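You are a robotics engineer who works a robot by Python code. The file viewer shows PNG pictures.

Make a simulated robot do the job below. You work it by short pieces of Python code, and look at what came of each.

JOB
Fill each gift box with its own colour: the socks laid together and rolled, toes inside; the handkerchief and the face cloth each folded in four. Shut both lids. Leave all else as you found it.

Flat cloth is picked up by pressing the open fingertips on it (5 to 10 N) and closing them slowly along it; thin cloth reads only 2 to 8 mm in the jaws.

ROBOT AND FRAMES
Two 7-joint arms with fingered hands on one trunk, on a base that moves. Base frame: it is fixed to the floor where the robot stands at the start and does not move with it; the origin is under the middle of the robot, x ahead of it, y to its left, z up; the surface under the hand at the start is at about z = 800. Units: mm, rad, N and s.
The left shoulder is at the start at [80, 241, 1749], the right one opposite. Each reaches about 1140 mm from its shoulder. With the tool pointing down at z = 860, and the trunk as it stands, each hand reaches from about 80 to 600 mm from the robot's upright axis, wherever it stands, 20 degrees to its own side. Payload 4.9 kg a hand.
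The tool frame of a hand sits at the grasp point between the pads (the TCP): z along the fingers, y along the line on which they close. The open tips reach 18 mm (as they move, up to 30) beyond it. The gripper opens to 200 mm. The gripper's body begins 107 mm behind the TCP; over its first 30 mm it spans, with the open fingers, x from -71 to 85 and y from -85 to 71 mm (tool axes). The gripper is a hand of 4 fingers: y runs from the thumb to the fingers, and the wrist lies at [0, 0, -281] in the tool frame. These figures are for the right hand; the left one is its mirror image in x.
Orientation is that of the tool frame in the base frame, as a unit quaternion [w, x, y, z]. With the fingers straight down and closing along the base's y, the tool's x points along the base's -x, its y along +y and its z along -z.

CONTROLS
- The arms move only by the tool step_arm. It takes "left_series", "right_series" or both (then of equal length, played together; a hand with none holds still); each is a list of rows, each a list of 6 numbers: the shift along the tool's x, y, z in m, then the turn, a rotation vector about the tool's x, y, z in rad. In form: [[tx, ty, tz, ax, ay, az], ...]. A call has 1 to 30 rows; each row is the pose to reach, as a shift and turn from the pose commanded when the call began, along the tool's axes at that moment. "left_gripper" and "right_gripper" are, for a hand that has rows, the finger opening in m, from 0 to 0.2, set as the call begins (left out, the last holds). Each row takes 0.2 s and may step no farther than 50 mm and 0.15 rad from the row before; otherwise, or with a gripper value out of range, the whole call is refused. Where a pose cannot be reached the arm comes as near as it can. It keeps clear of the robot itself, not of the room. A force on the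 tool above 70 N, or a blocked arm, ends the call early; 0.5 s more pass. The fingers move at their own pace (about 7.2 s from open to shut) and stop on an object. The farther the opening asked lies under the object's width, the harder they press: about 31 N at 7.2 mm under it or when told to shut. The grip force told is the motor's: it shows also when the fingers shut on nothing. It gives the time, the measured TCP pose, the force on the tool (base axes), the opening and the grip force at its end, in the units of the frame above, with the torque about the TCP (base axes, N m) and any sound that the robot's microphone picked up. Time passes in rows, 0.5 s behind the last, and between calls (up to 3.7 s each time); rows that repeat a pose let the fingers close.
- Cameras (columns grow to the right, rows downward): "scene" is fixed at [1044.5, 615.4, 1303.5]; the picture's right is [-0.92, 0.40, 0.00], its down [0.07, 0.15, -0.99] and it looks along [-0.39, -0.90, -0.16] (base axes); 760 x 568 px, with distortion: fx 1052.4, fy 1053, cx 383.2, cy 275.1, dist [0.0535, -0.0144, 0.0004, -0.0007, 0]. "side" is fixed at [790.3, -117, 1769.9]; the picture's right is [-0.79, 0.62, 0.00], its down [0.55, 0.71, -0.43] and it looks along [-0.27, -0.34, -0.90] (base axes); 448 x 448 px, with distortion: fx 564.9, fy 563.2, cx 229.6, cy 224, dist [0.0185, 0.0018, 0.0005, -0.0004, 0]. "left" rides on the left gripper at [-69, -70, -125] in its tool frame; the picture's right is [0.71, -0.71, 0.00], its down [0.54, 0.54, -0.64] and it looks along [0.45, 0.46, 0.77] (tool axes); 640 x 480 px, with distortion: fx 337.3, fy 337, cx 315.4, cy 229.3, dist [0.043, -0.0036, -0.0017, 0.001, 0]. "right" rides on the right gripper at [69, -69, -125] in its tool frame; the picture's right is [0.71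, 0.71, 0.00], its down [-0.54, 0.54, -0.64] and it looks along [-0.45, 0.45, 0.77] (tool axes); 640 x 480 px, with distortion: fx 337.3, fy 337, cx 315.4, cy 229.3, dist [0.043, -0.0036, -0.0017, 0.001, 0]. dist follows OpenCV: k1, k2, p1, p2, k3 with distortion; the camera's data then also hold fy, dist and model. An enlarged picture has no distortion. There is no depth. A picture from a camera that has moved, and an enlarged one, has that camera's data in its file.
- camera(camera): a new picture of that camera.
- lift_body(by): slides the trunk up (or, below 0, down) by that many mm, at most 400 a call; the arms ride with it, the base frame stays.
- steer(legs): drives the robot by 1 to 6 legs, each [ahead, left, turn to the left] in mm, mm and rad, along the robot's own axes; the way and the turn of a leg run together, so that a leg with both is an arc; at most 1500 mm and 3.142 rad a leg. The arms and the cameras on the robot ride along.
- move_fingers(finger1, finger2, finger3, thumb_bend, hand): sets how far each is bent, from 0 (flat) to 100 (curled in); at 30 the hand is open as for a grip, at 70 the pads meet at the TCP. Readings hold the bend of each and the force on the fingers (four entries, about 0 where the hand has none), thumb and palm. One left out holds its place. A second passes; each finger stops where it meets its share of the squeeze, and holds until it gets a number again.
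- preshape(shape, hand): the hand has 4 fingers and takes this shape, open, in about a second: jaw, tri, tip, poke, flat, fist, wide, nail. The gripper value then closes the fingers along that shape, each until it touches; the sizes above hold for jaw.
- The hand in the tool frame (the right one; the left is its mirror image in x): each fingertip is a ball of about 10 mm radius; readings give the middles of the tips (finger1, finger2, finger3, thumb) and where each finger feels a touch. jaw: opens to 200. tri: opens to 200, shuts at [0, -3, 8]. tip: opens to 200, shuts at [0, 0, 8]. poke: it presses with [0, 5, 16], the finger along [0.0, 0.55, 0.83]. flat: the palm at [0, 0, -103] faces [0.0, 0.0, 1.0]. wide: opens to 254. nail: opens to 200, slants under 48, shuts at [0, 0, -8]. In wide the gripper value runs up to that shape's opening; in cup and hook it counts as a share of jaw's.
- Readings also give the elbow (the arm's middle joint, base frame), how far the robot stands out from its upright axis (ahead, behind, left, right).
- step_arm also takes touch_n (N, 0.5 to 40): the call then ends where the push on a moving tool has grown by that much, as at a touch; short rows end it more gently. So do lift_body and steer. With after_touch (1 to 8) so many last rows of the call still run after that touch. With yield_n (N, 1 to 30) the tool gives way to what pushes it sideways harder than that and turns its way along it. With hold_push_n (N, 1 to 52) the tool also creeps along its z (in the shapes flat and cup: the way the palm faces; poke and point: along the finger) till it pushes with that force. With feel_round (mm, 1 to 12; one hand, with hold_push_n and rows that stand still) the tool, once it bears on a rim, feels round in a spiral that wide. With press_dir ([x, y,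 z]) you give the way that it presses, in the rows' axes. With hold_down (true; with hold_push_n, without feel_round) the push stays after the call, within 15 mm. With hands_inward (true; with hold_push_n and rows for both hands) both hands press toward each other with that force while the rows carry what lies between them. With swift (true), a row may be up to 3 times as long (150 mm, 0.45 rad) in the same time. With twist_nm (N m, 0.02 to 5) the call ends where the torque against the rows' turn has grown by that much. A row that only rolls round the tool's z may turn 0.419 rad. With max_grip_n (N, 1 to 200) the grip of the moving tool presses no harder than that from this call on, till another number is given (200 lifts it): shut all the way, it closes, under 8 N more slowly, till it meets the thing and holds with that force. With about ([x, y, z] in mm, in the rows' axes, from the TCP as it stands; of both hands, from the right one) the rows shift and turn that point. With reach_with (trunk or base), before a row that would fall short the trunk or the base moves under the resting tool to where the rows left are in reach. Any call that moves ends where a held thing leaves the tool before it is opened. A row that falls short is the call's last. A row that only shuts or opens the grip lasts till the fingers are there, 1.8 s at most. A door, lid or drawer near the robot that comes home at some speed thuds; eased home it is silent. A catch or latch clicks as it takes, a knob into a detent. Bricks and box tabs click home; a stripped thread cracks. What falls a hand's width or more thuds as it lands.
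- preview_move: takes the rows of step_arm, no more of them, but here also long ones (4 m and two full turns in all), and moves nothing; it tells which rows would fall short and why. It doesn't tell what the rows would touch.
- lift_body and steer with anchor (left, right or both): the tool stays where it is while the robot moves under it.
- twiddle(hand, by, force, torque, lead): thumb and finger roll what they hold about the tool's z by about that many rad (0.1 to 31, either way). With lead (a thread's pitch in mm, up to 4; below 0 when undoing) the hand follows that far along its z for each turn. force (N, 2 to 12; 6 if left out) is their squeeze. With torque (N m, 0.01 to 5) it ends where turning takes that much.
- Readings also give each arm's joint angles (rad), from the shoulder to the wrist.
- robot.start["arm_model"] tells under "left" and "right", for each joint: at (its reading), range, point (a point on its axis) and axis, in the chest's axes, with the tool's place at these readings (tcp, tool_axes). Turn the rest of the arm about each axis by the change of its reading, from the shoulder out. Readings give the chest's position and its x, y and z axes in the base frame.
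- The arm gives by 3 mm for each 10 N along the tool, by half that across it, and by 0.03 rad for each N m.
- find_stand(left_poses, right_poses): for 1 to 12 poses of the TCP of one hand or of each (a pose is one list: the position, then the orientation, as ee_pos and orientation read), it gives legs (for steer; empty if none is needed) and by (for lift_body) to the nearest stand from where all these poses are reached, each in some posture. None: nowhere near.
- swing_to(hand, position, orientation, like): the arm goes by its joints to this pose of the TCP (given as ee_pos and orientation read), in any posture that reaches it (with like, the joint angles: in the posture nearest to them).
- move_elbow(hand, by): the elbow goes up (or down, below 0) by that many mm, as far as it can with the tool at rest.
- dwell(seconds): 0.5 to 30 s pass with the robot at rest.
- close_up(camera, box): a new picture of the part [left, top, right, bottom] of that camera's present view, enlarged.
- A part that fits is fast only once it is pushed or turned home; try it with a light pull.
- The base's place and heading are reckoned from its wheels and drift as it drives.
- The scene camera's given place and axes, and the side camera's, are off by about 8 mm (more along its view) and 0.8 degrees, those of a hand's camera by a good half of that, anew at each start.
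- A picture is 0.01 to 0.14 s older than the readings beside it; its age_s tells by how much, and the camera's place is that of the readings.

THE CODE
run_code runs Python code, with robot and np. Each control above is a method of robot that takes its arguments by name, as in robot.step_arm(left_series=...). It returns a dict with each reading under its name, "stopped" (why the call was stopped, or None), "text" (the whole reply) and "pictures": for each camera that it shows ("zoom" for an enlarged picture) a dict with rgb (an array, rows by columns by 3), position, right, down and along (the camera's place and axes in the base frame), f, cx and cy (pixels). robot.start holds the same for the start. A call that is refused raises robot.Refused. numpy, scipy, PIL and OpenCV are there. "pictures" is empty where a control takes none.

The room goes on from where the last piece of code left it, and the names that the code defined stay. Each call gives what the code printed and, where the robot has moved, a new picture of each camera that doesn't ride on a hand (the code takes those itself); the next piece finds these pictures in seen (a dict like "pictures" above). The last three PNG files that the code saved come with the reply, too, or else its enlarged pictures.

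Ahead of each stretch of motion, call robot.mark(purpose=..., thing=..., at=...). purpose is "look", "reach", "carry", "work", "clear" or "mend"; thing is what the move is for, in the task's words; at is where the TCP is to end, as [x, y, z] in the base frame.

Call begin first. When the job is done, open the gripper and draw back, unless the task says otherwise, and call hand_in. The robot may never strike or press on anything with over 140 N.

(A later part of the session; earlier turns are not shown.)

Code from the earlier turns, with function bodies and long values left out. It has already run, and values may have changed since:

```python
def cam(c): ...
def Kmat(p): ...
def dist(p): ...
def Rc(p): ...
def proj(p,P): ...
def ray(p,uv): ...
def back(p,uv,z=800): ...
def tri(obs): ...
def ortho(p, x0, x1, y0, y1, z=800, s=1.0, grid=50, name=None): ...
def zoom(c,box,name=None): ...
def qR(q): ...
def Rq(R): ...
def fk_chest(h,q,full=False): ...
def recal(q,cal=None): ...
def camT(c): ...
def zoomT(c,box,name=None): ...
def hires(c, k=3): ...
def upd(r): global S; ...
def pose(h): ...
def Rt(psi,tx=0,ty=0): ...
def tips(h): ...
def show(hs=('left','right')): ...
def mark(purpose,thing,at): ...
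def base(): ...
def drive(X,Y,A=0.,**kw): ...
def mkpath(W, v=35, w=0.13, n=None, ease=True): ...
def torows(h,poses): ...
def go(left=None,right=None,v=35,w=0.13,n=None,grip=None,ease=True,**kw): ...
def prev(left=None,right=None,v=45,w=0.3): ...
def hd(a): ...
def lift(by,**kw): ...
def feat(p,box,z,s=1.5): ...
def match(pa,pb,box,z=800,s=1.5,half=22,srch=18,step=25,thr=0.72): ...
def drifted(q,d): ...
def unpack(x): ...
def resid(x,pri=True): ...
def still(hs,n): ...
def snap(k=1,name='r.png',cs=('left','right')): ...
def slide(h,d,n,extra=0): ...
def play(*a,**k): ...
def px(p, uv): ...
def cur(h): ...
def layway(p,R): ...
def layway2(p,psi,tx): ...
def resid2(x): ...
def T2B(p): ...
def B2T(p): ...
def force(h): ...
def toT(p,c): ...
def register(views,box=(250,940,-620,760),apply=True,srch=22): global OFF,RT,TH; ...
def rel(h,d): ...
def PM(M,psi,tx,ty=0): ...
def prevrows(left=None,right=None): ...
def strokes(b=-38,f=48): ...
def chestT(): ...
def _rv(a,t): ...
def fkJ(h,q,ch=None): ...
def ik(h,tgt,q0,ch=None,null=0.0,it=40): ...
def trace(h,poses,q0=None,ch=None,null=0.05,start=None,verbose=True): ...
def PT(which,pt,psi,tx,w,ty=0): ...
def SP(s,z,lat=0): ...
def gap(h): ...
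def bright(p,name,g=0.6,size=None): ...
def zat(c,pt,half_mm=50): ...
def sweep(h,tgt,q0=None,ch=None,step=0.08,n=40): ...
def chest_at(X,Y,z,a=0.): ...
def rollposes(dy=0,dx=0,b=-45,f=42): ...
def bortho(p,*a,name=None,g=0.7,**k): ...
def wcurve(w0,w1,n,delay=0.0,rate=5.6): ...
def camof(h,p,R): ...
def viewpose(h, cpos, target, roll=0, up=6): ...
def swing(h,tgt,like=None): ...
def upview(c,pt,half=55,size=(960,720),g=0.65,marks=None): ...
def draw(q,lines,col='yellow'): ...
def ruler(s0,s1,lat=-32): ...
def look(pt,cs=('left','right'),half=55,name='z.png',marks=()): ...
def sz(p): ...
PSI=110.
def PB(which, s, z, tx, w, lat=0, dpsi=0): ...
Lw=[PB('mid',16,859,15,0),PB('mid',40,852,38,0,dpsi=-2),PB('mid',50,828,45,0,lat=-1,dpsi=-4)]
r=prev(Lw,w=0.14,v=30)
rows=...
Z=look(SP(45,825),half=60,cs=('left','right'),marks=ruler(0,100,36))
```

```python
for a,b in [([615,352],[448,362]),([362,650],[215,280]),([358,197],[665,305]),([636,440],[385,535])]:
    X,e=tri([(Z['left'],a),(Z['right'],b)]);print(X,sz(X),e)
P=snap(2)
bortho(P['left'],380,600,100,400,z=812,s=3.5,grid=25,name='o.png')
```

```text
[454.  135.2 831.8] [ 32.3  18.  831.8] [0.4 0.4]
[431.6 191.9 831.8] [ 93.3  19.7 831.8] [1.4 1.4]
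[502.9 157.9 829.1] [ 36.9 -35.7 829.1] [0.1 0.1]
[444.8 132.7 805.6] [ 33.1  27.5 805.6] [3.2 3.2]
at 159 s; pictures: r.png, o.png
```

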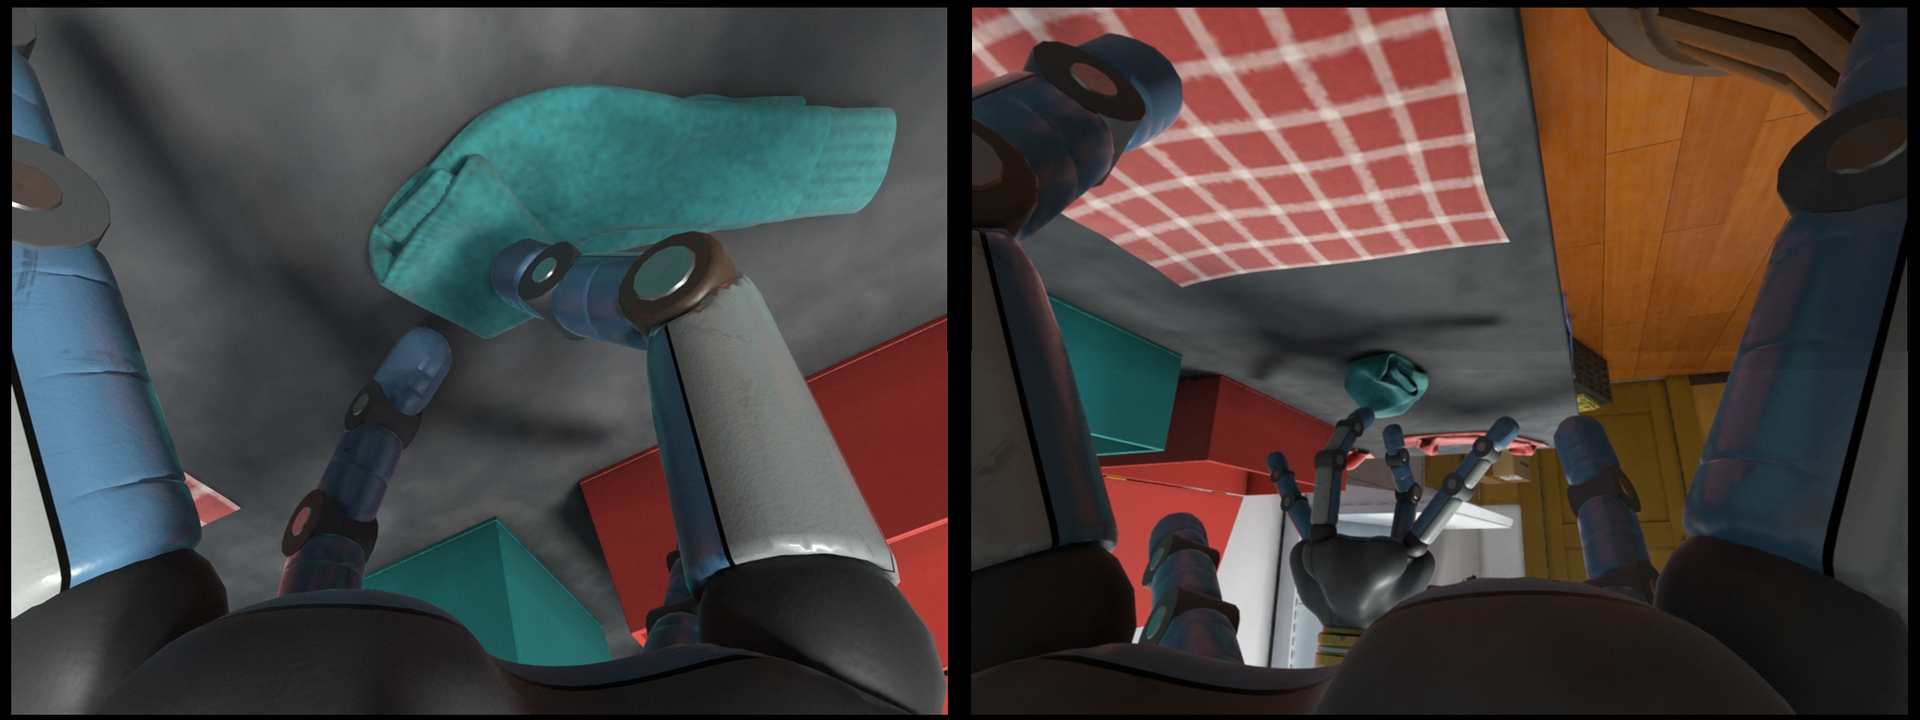

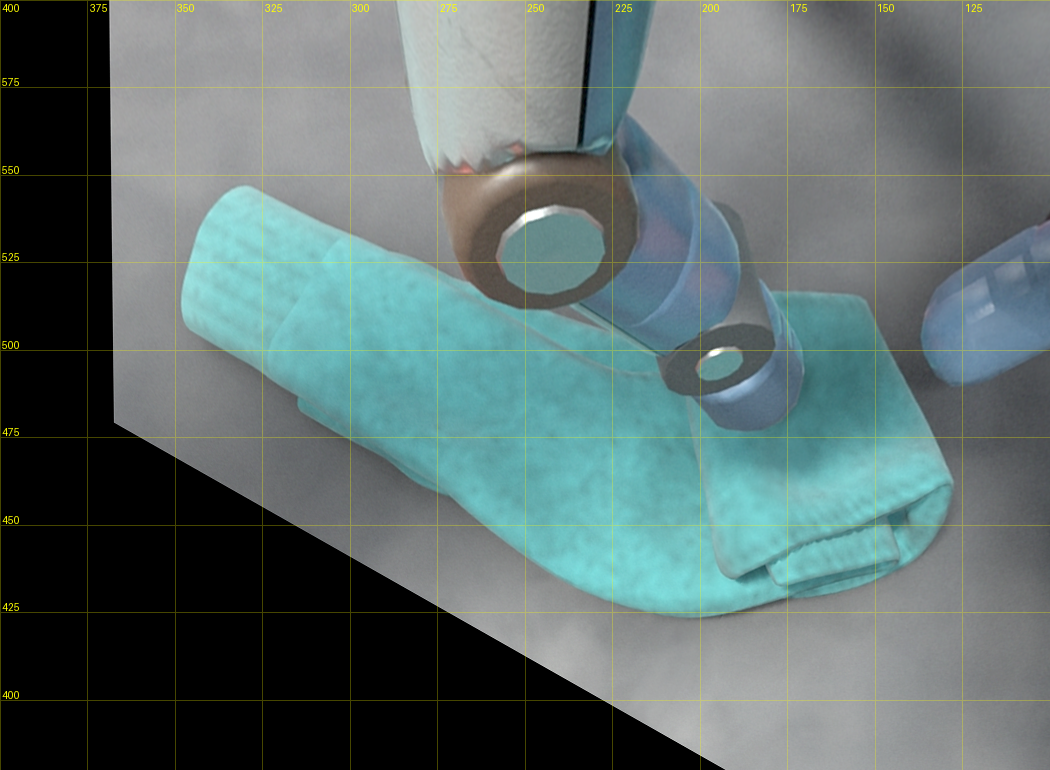

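```python
O=SP(0,0,-9);PSI=111.
Lw=[PB('back',16,848,-20,36),PB('back',17,825,-25,36),PB('back',19,810.8,-25,36)]
r=prev(Lw+[PB('back',42,810.8,-33,2)],w=0.14,v=30)
mark('reach','teal socks',Lw[-1][0])
if 'every row' in r['text']:
    go(Lw,v=10,w=0.11,grip={'left':36});show(['left']);print(sz(tips('left')[1]),sz(tips('left')[3]))
    Za=look(SP(50,822),half=60,name='a.png')
    ws=[33,27.5,22,16.5,11,6,3,3,3]
    rows=[PB('back',19+(36-w_)/33*22,810.8,-25-(36-w_)/33*8,w_) for w_ in ws]
    play({'left':rows},grip={'left':0},max_grip_n=14);show(['left']);print(gap('left'),sz(tips('left')[1]),sz(tips('left')[3]))
    Z=look(SP(55,822),half=60)
```

```text
every row is in reach
left fingertips at the last pose, as now bent (base frame): [[355.0, -44.0, 833.0], [499.0, -61.0, 804.0], [645.0, -59.0, 835.0], [501.0, -20.0, 830.0]]
t 160.8 stopped None
left [476.3 151.6 829.7] psi -68.9 z [-0.15  0.39 -0.91] F [ 2.1  2.2 -0.5] w 35.3 gf 0.1 ff [0.0, 0.0, 0.0, 0.0, 0.1, 0.0]
   tips [[-144.5, -0.1, -12.4], [0.1, 28.2, 7.6], [145.7, -0.1, -13.2], [-0.5, -27.6, 8.0]] q [0.209, 1.126, -1.96, 1.354, 1.225, -1.56, 0.105] el [ 388.  389. 1277.]
[ 1.780e+01 -3.000e-01  8.109e+02] [6.850e+01 3.000e-01 8.341e+02]
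t 163.1 stopped None
left [474.5 156.7 824.5] psi -68.9 z [-0.19  0.51 -0.84] F [2.4 0.7 1.4] w 0.0 gf 13.9 ff [0.1, 0.0, 0.1, 0.0, 0.0, 0.0]
   tips [[-132.8, -0.2, -1.9], [0.4, 6.3, 10.7], [133.6, 0.1, -2.5], [0.6, -13.1, 11.8]] q [0.103, 1.121, -1.974, 1.213, 1.283, -1.635, 0.077] el [ 389.  346. 1274.]
19.4 [ 4.610e+01 -8.000e-01  8.121e+02] [ 63.   -1.  821.7]
at 163 s; pictures: scene, side, a.png, z.png
```

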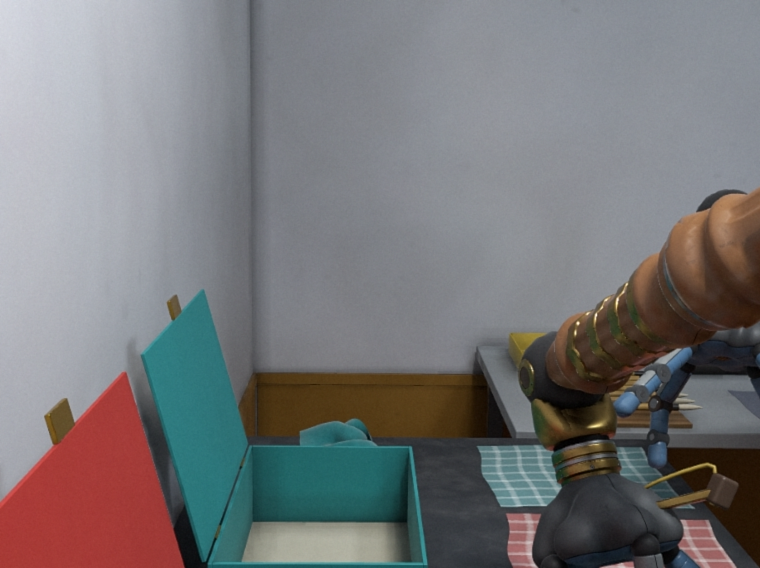

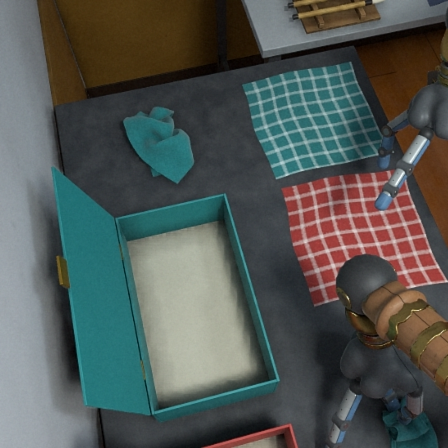

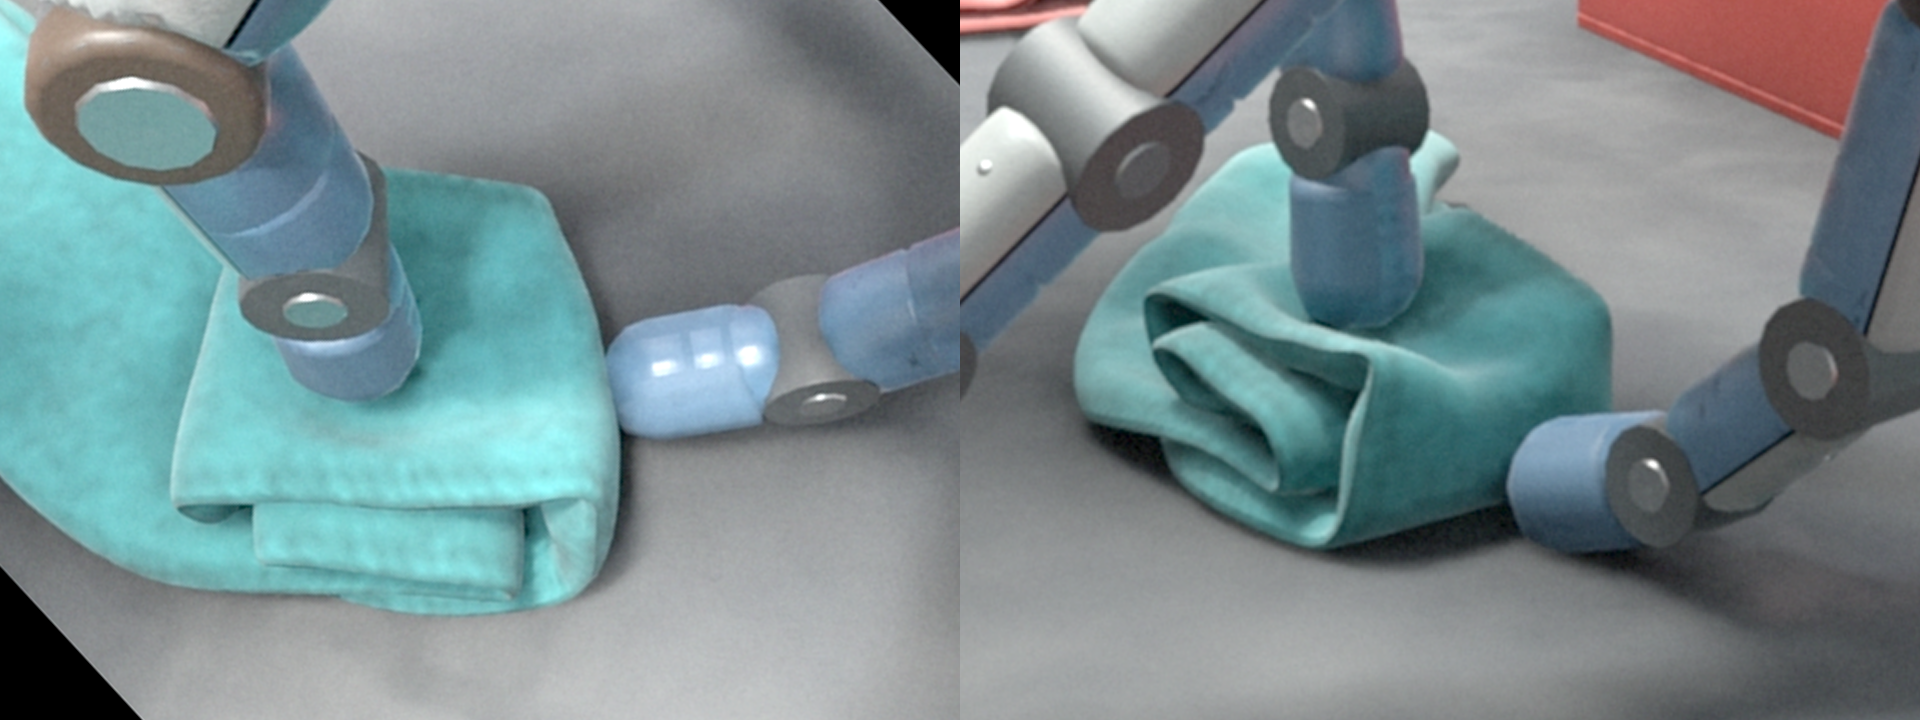

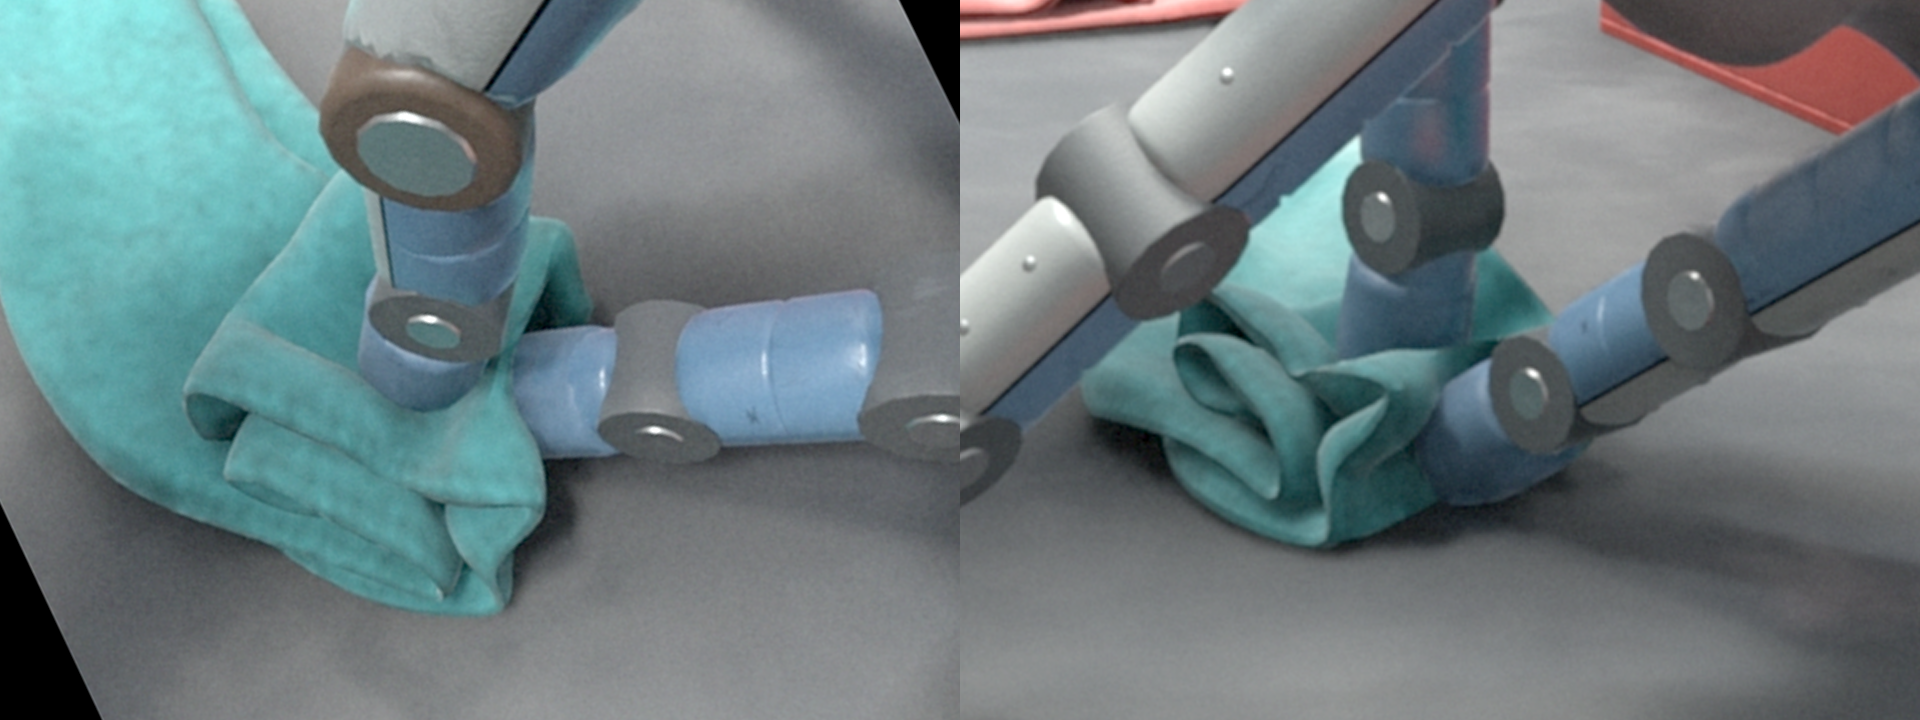

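```python
def PH(which,pt,head,tx,w):
    return PT({'lead':'rear','back':'front','mid':'mid'}[which],pt,head-180,-tx,w)
Lw=[PH('mid',[468,170,834],108,-15,0),PH('mid',[464,190,848],96,10,0),PH('mid',[467,214,848],80,32,0)]
Lw2=[PH('mid',[474,236,838],69,45,0)]
r=prev(Lw+Lw2,w=0.14,v=30)
mark('work','teal socks',Lw2[-1][0])
if 'every row' in r['text']:
    go(Lw,v=9,w=0.11);show(['left']);print(gap('left'))
    Z=look([466,205,830],half=60)
```

```text
every row is in reach
left fingertips at the last pose, as now bent (base frame): [[442.0, 125.0, 845.0], [527.0, 22.0, 840.0], [631.0, -62.0, 846.0], [536.0, 31.0, 826.0]]
t 166.2 stopped None
left [468.2 218.3 855.3] psi -99.8 z [-0.09 -0.52 -0.85] F [ 0.  -2.1  1.5] w 0.0 gf 13.8 ff [0.0, 0.0, 0.1, 0.0, 0.0, 0.1]
   tips [[-115.8, -0.4, 6.5], [-0.1, 7.1, 11.7], [115.7, 0.6, 5.9], [0.6, -13.1, 11.8]] q [0.972, 1.119, -2.07, 1.689, 1.55, -0.848, -1.087] el [ 243.  647. 1270.]
20.2
at 167 s; pictures: scene, side, z.png
```

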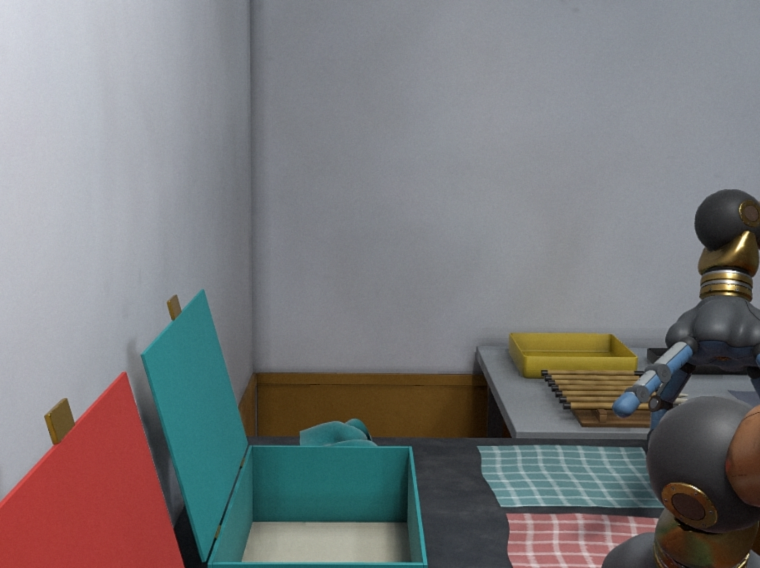

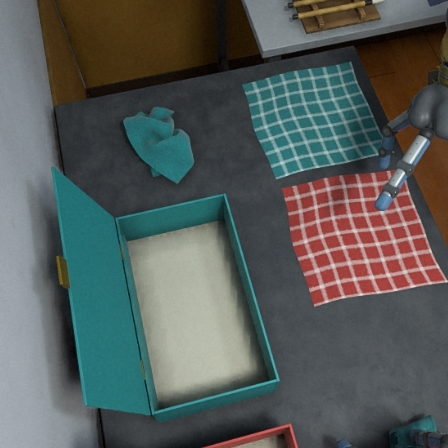

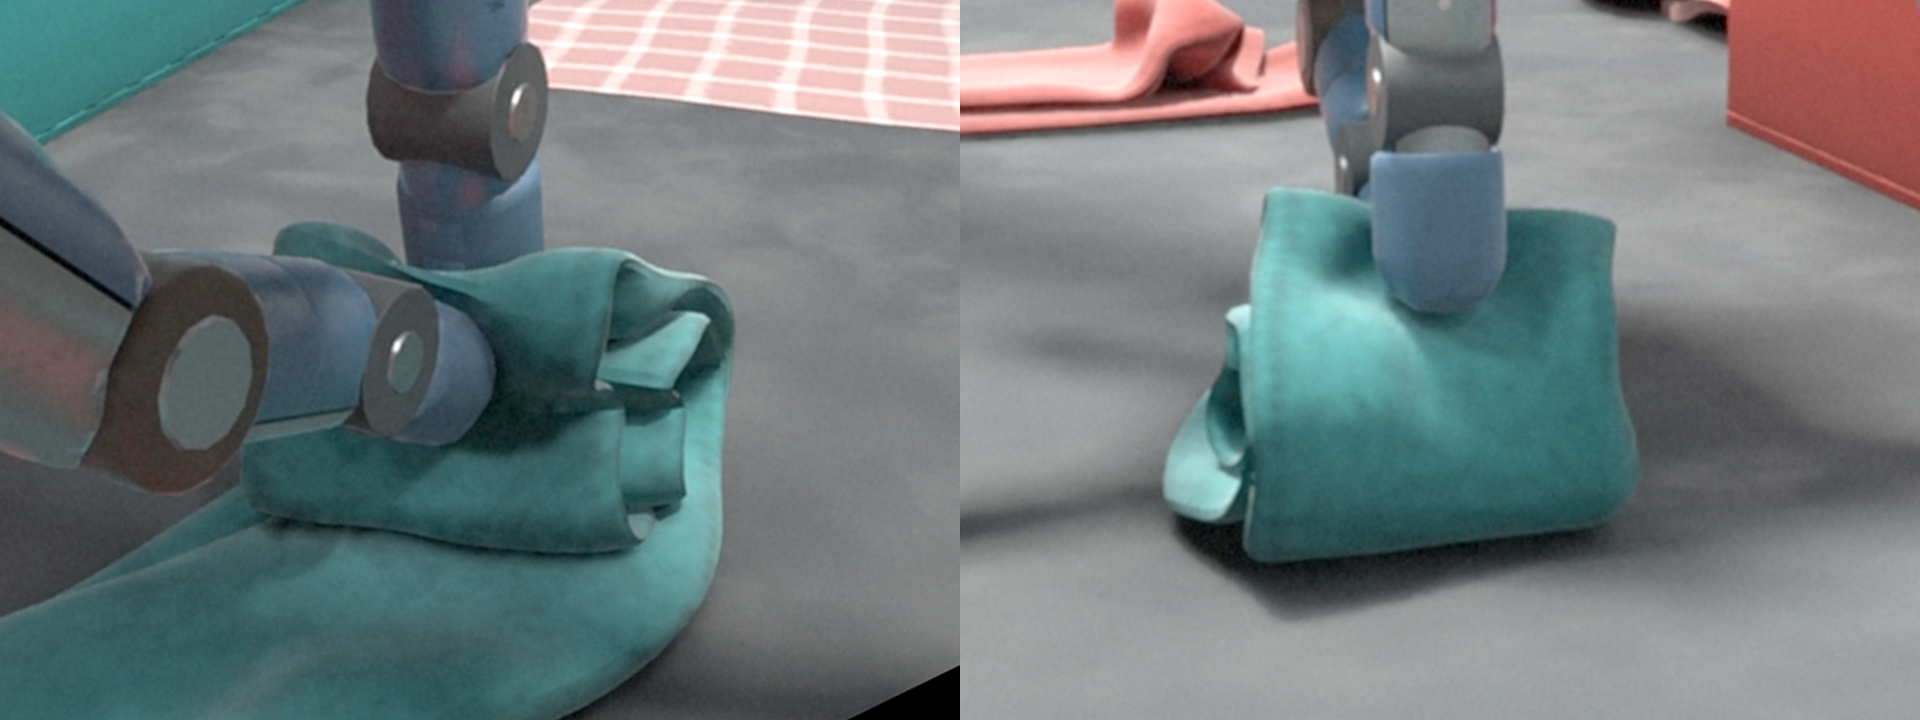

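```python
for z_ in (815,820,825):
    print(z_,back(Z['left'],[[632,535],[255,505],[430,535]],z_).round().tolist())
print(tips('left').round())
print(tri([(Z['left'],[622,255]),(Z['right'],[308,192])]))
print(tri([(Z['left'],[705,320]),(Z['right'],[270,312])]))
print(back(Z['right'],[[300,555],[670,510]],812).round())
P=snap(2)
z=zoomT('side',[368,388,448,448]);bright(z,'a.png',size=(960,720))
```

```text
815 [[436.0, 224.0, 815.0], [494.0, 234.0, 815.0], [465.0, 233.0, 815.0]]
820 [[435.0, 231.0, 820.0], [491.0, 240.0, 820.0], [463.0, 239.0, 820.0]]
825 [[434.0, 237.0, 825.0], [487.0, 246.0, 825.0], [461.0, 245.0, 825.0]]
[[354. 235. 850.]
 [466. 206. 849.]
 [582. 195. 850.]
 [470. 223. 838.]]
(array([441. , 218.3, 858.1]), array([0.5, 0.5]))
(array([429.7, 203.8, 842.2]), array([0.5, 0.5]))
[[423. 171. 812.]
 [486. 171. 812.]]
at 167 s; pictures: r.png, a.png
```

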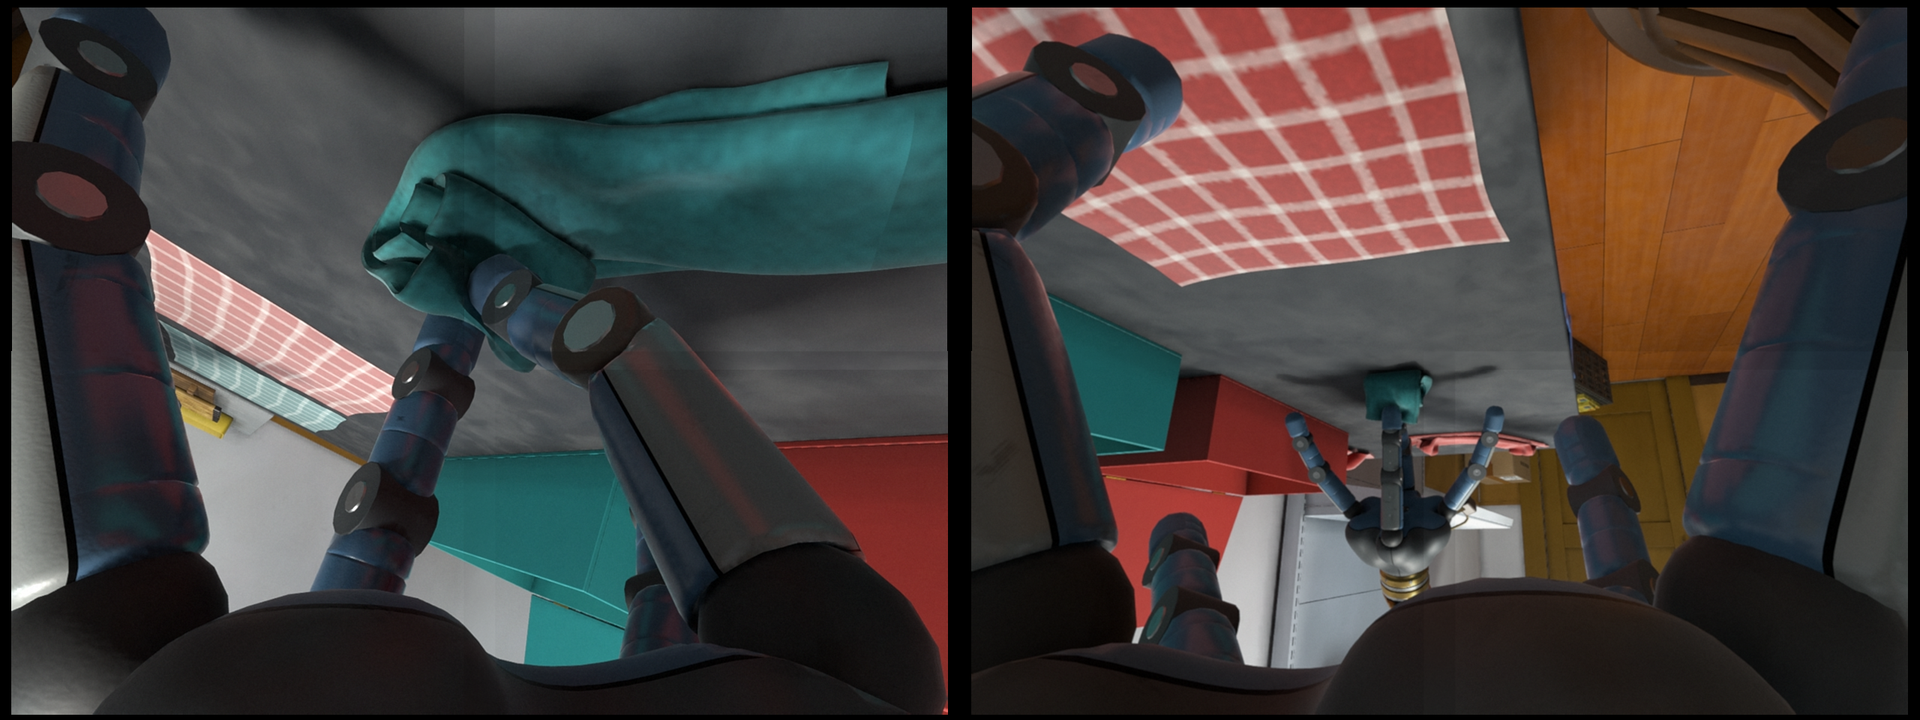

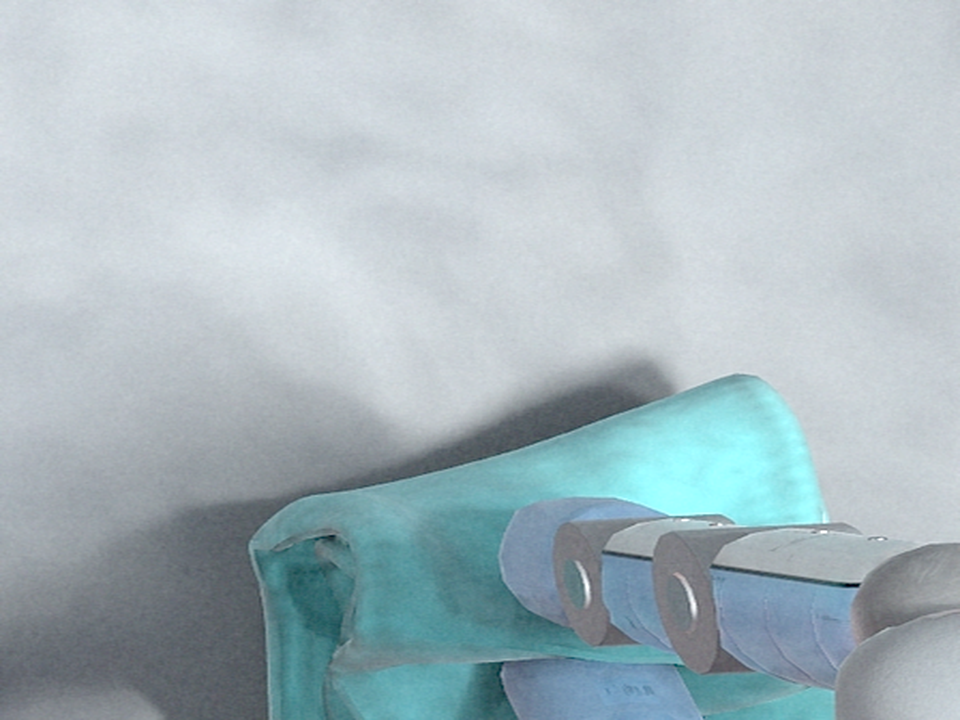

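```python
Lw=[PH('mid',[467,210,864],76,48,0),PH('mid',[469,216,864],71,62,0),PH('mid',[472,226,856],69,62,0)]
r=prev(Lw+[PH('mid',[480,250,838],67,47,0)],w=0.14,v=30)
if 'every row' in r['text']:
    go(Lw,v=7,w=0.1);show(['left']);print(gap('left'))
    Z=look([468,215,830],half=60);P=snap(2)
```

```text
every row is in reach
left fingertips at the last pose, as now bent (base frame): [[464.0, 122.0, 840.0], [537.0, 31.0, 841.0], [623.0, -47.0, 840.0], [547.0, 41.0, 826.0]]
t 169.1 stopped None
left [475.1 232.7 860.4] psi -110.9 z [-0.31 -0.83 -0.47] F [ 1.6 -3.   6. ] w 0.0 gf 14.0 ff [0.0, 0.0, 0.0, 0.1, 0.0, 0.1]
   tips [[-115.8, -0.4, 6.5], [-0.1, 7.1, 11.7], [115.7, 0.6, 5.9], [0.6, -13.1, 11.8]] q [0.953, 0.874, -1.82, 1.178, 2.112, -1.3, -1.927] el [ 218.  594. 1188.]
20.2
at 169 s; pictures: scene, side, z.png, r.png
```

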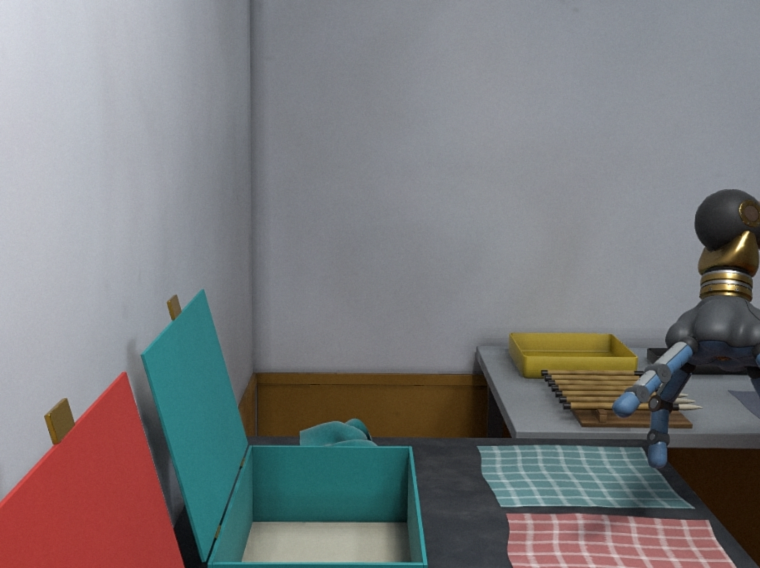

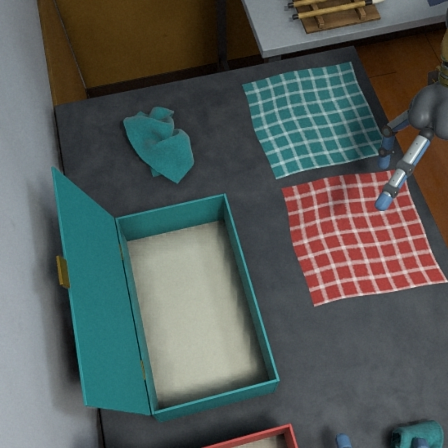

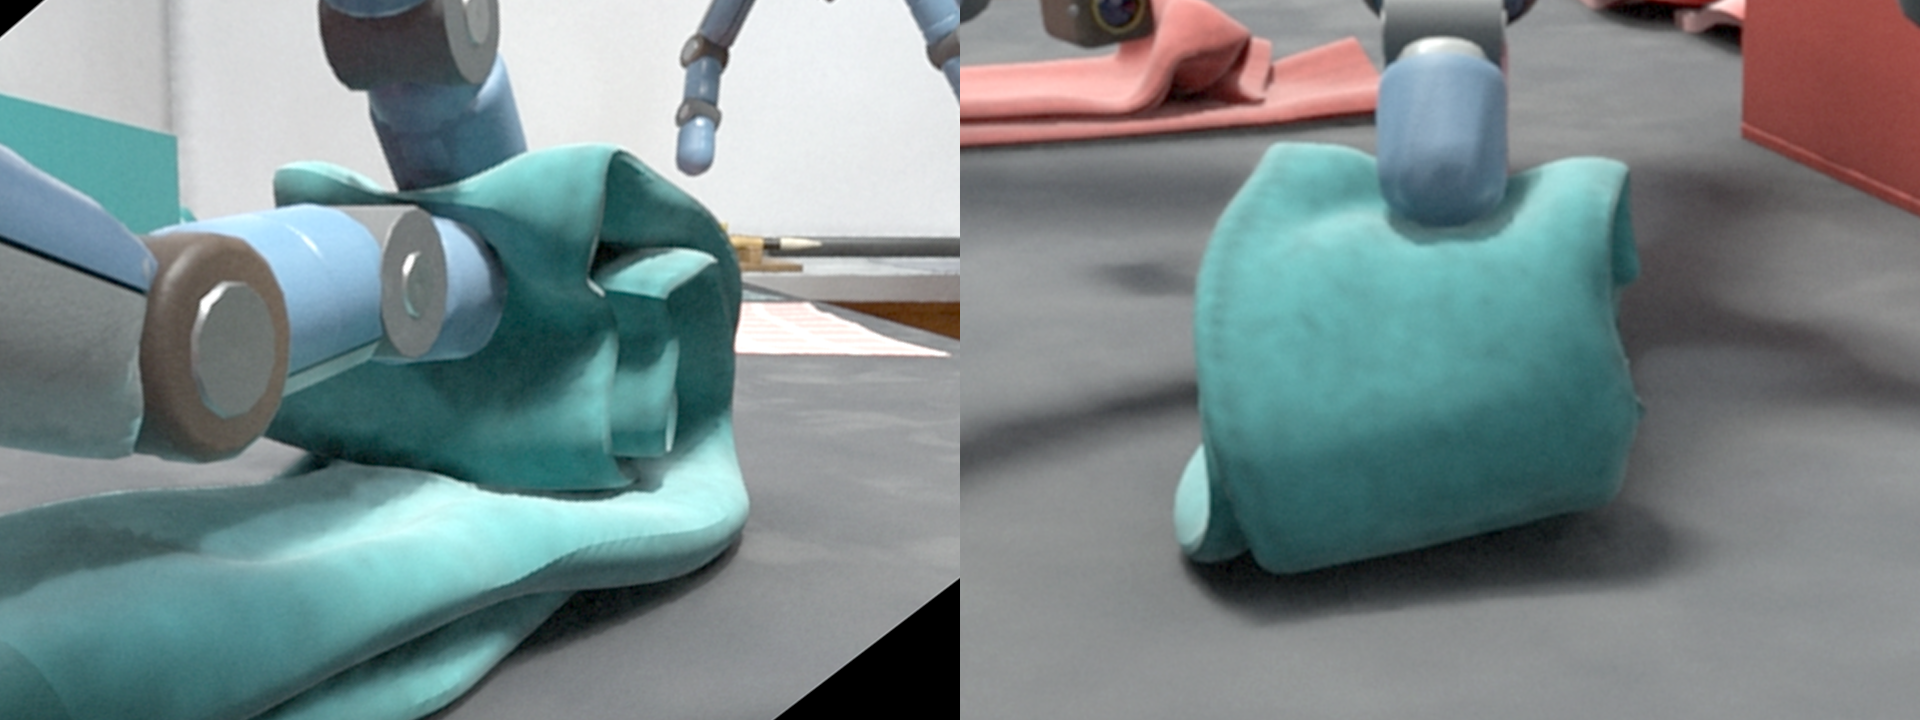

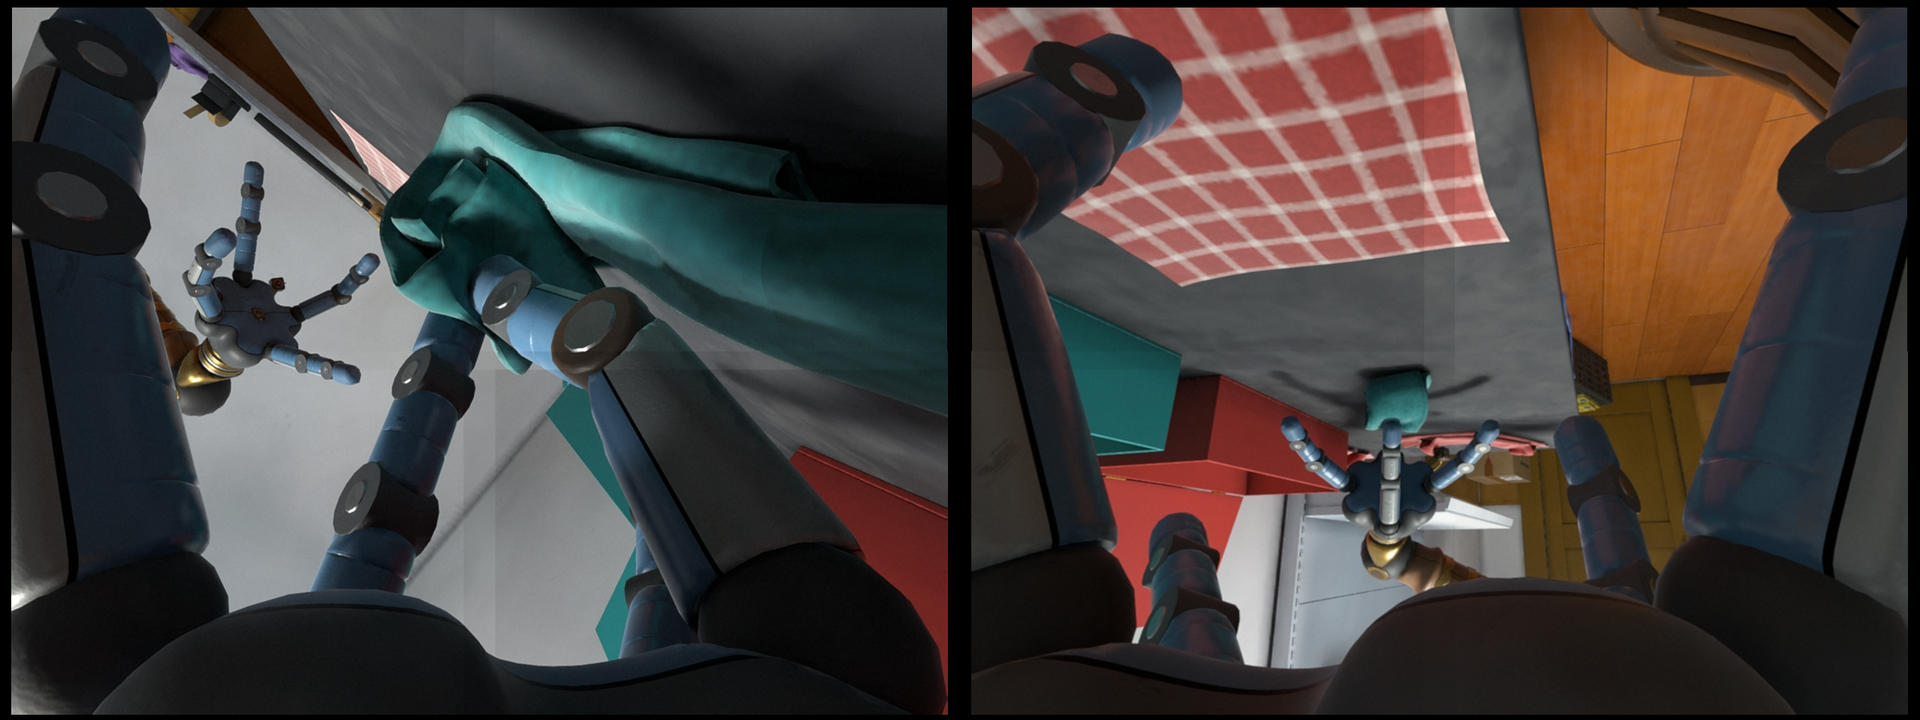

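```python
go([PH('mid',[477,240,848],67,56,0),PH('mid',[482,253,836],66,46,0)],v=7,w=0.1);show(['left'])
Za=look([476,238,828],half=60,name='a.png')
O=np.array([482,253,0.]);PSI=66.
b=sz(tips('left')[1]);print(b)
rows=[PB('back',b[0]+ds,z_,tx,w_) for ds,z_,tx,w_ in [(1,842,46,0),(2,841.5,41,4),(4,841,34,10),(6,840,27,16),(8,839,21,22),(10,838,15,27),(11,837,11,30),(11,837,10,30)]]
play({'left':rows},grip={'left':30});show(['left'])
Zb=look([478,245,825],half=60,name='b.png')
go([PB('back',b[0]+9,856,6,30),PB('back',b[0]-8,876,-6,30)],v=8);show(['left'])
Z=look([478,245,825],half=60)
```

```text
t 170.8 stopped None
left [484.6 257.9 842.2] psi -114.0 z [-0.3  -0.66 -0.7 ] F [ 0.5 -1.9  3.5] w 0.0 gf 14.1 ff [0.0, 0.0, 0.0, 0.0, 0.1, 0.0]
   tips [[-115.8, -0.4, 6.5], [-0.1, 7.1, 11.7], [115.7, 0.6, 5.9], [0.6, -13.1, 11.8]] q [0.939, 0.995, -1.913, 1.312, 1.927, -1.166, -1.777] el [ 239.  616. 1228.]
[-7.800e+00 -3.000e-01  8.392e+02]
t 172.8 stopped None
left [494.3 279.3 840.6] psi -114.1 z [-0.07 -0.16 -0.98] F [-1.  -1.3 -0.2] w 30.2 gf 0.2 ff [0.0, 0.0, 0.1, 0.0, 0.0, 0.1]
   tips [[-146.1, -0.1, -12.8], [0.0, 25.2, 7.7], [146.1, 0.1, -13.3], [0.0, -24.9, 7.6]] q [0.798, 1.269, -2.136, 1.682, 1.325, -0.974, -1.0] el [ 309.  619. 1329.]
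t 175.7 stopped None
left [485.7 260.1 886.9] psi -114.4 z [ 0.04  0.09 -0.99] F [ 0.7  1.2 -0.3] w 30.2 gf 0.0 ff [0.0, 0.0, 0.0, 0.0, 0.1, 0.0]
   tips [[-146.1, -0.1, -12.8], [0.0, 25.2, 7.7], [146.1, 0.1, -13.3], [0.0, -24.9, 7.6]] q [0.649, 1.37, -2.15, 1.854, 1.108, -1.175, -0.609] el [ 358.  577. 1372.]
at 176 s; pictures: scene, side, a.png, b.png, z.png
```

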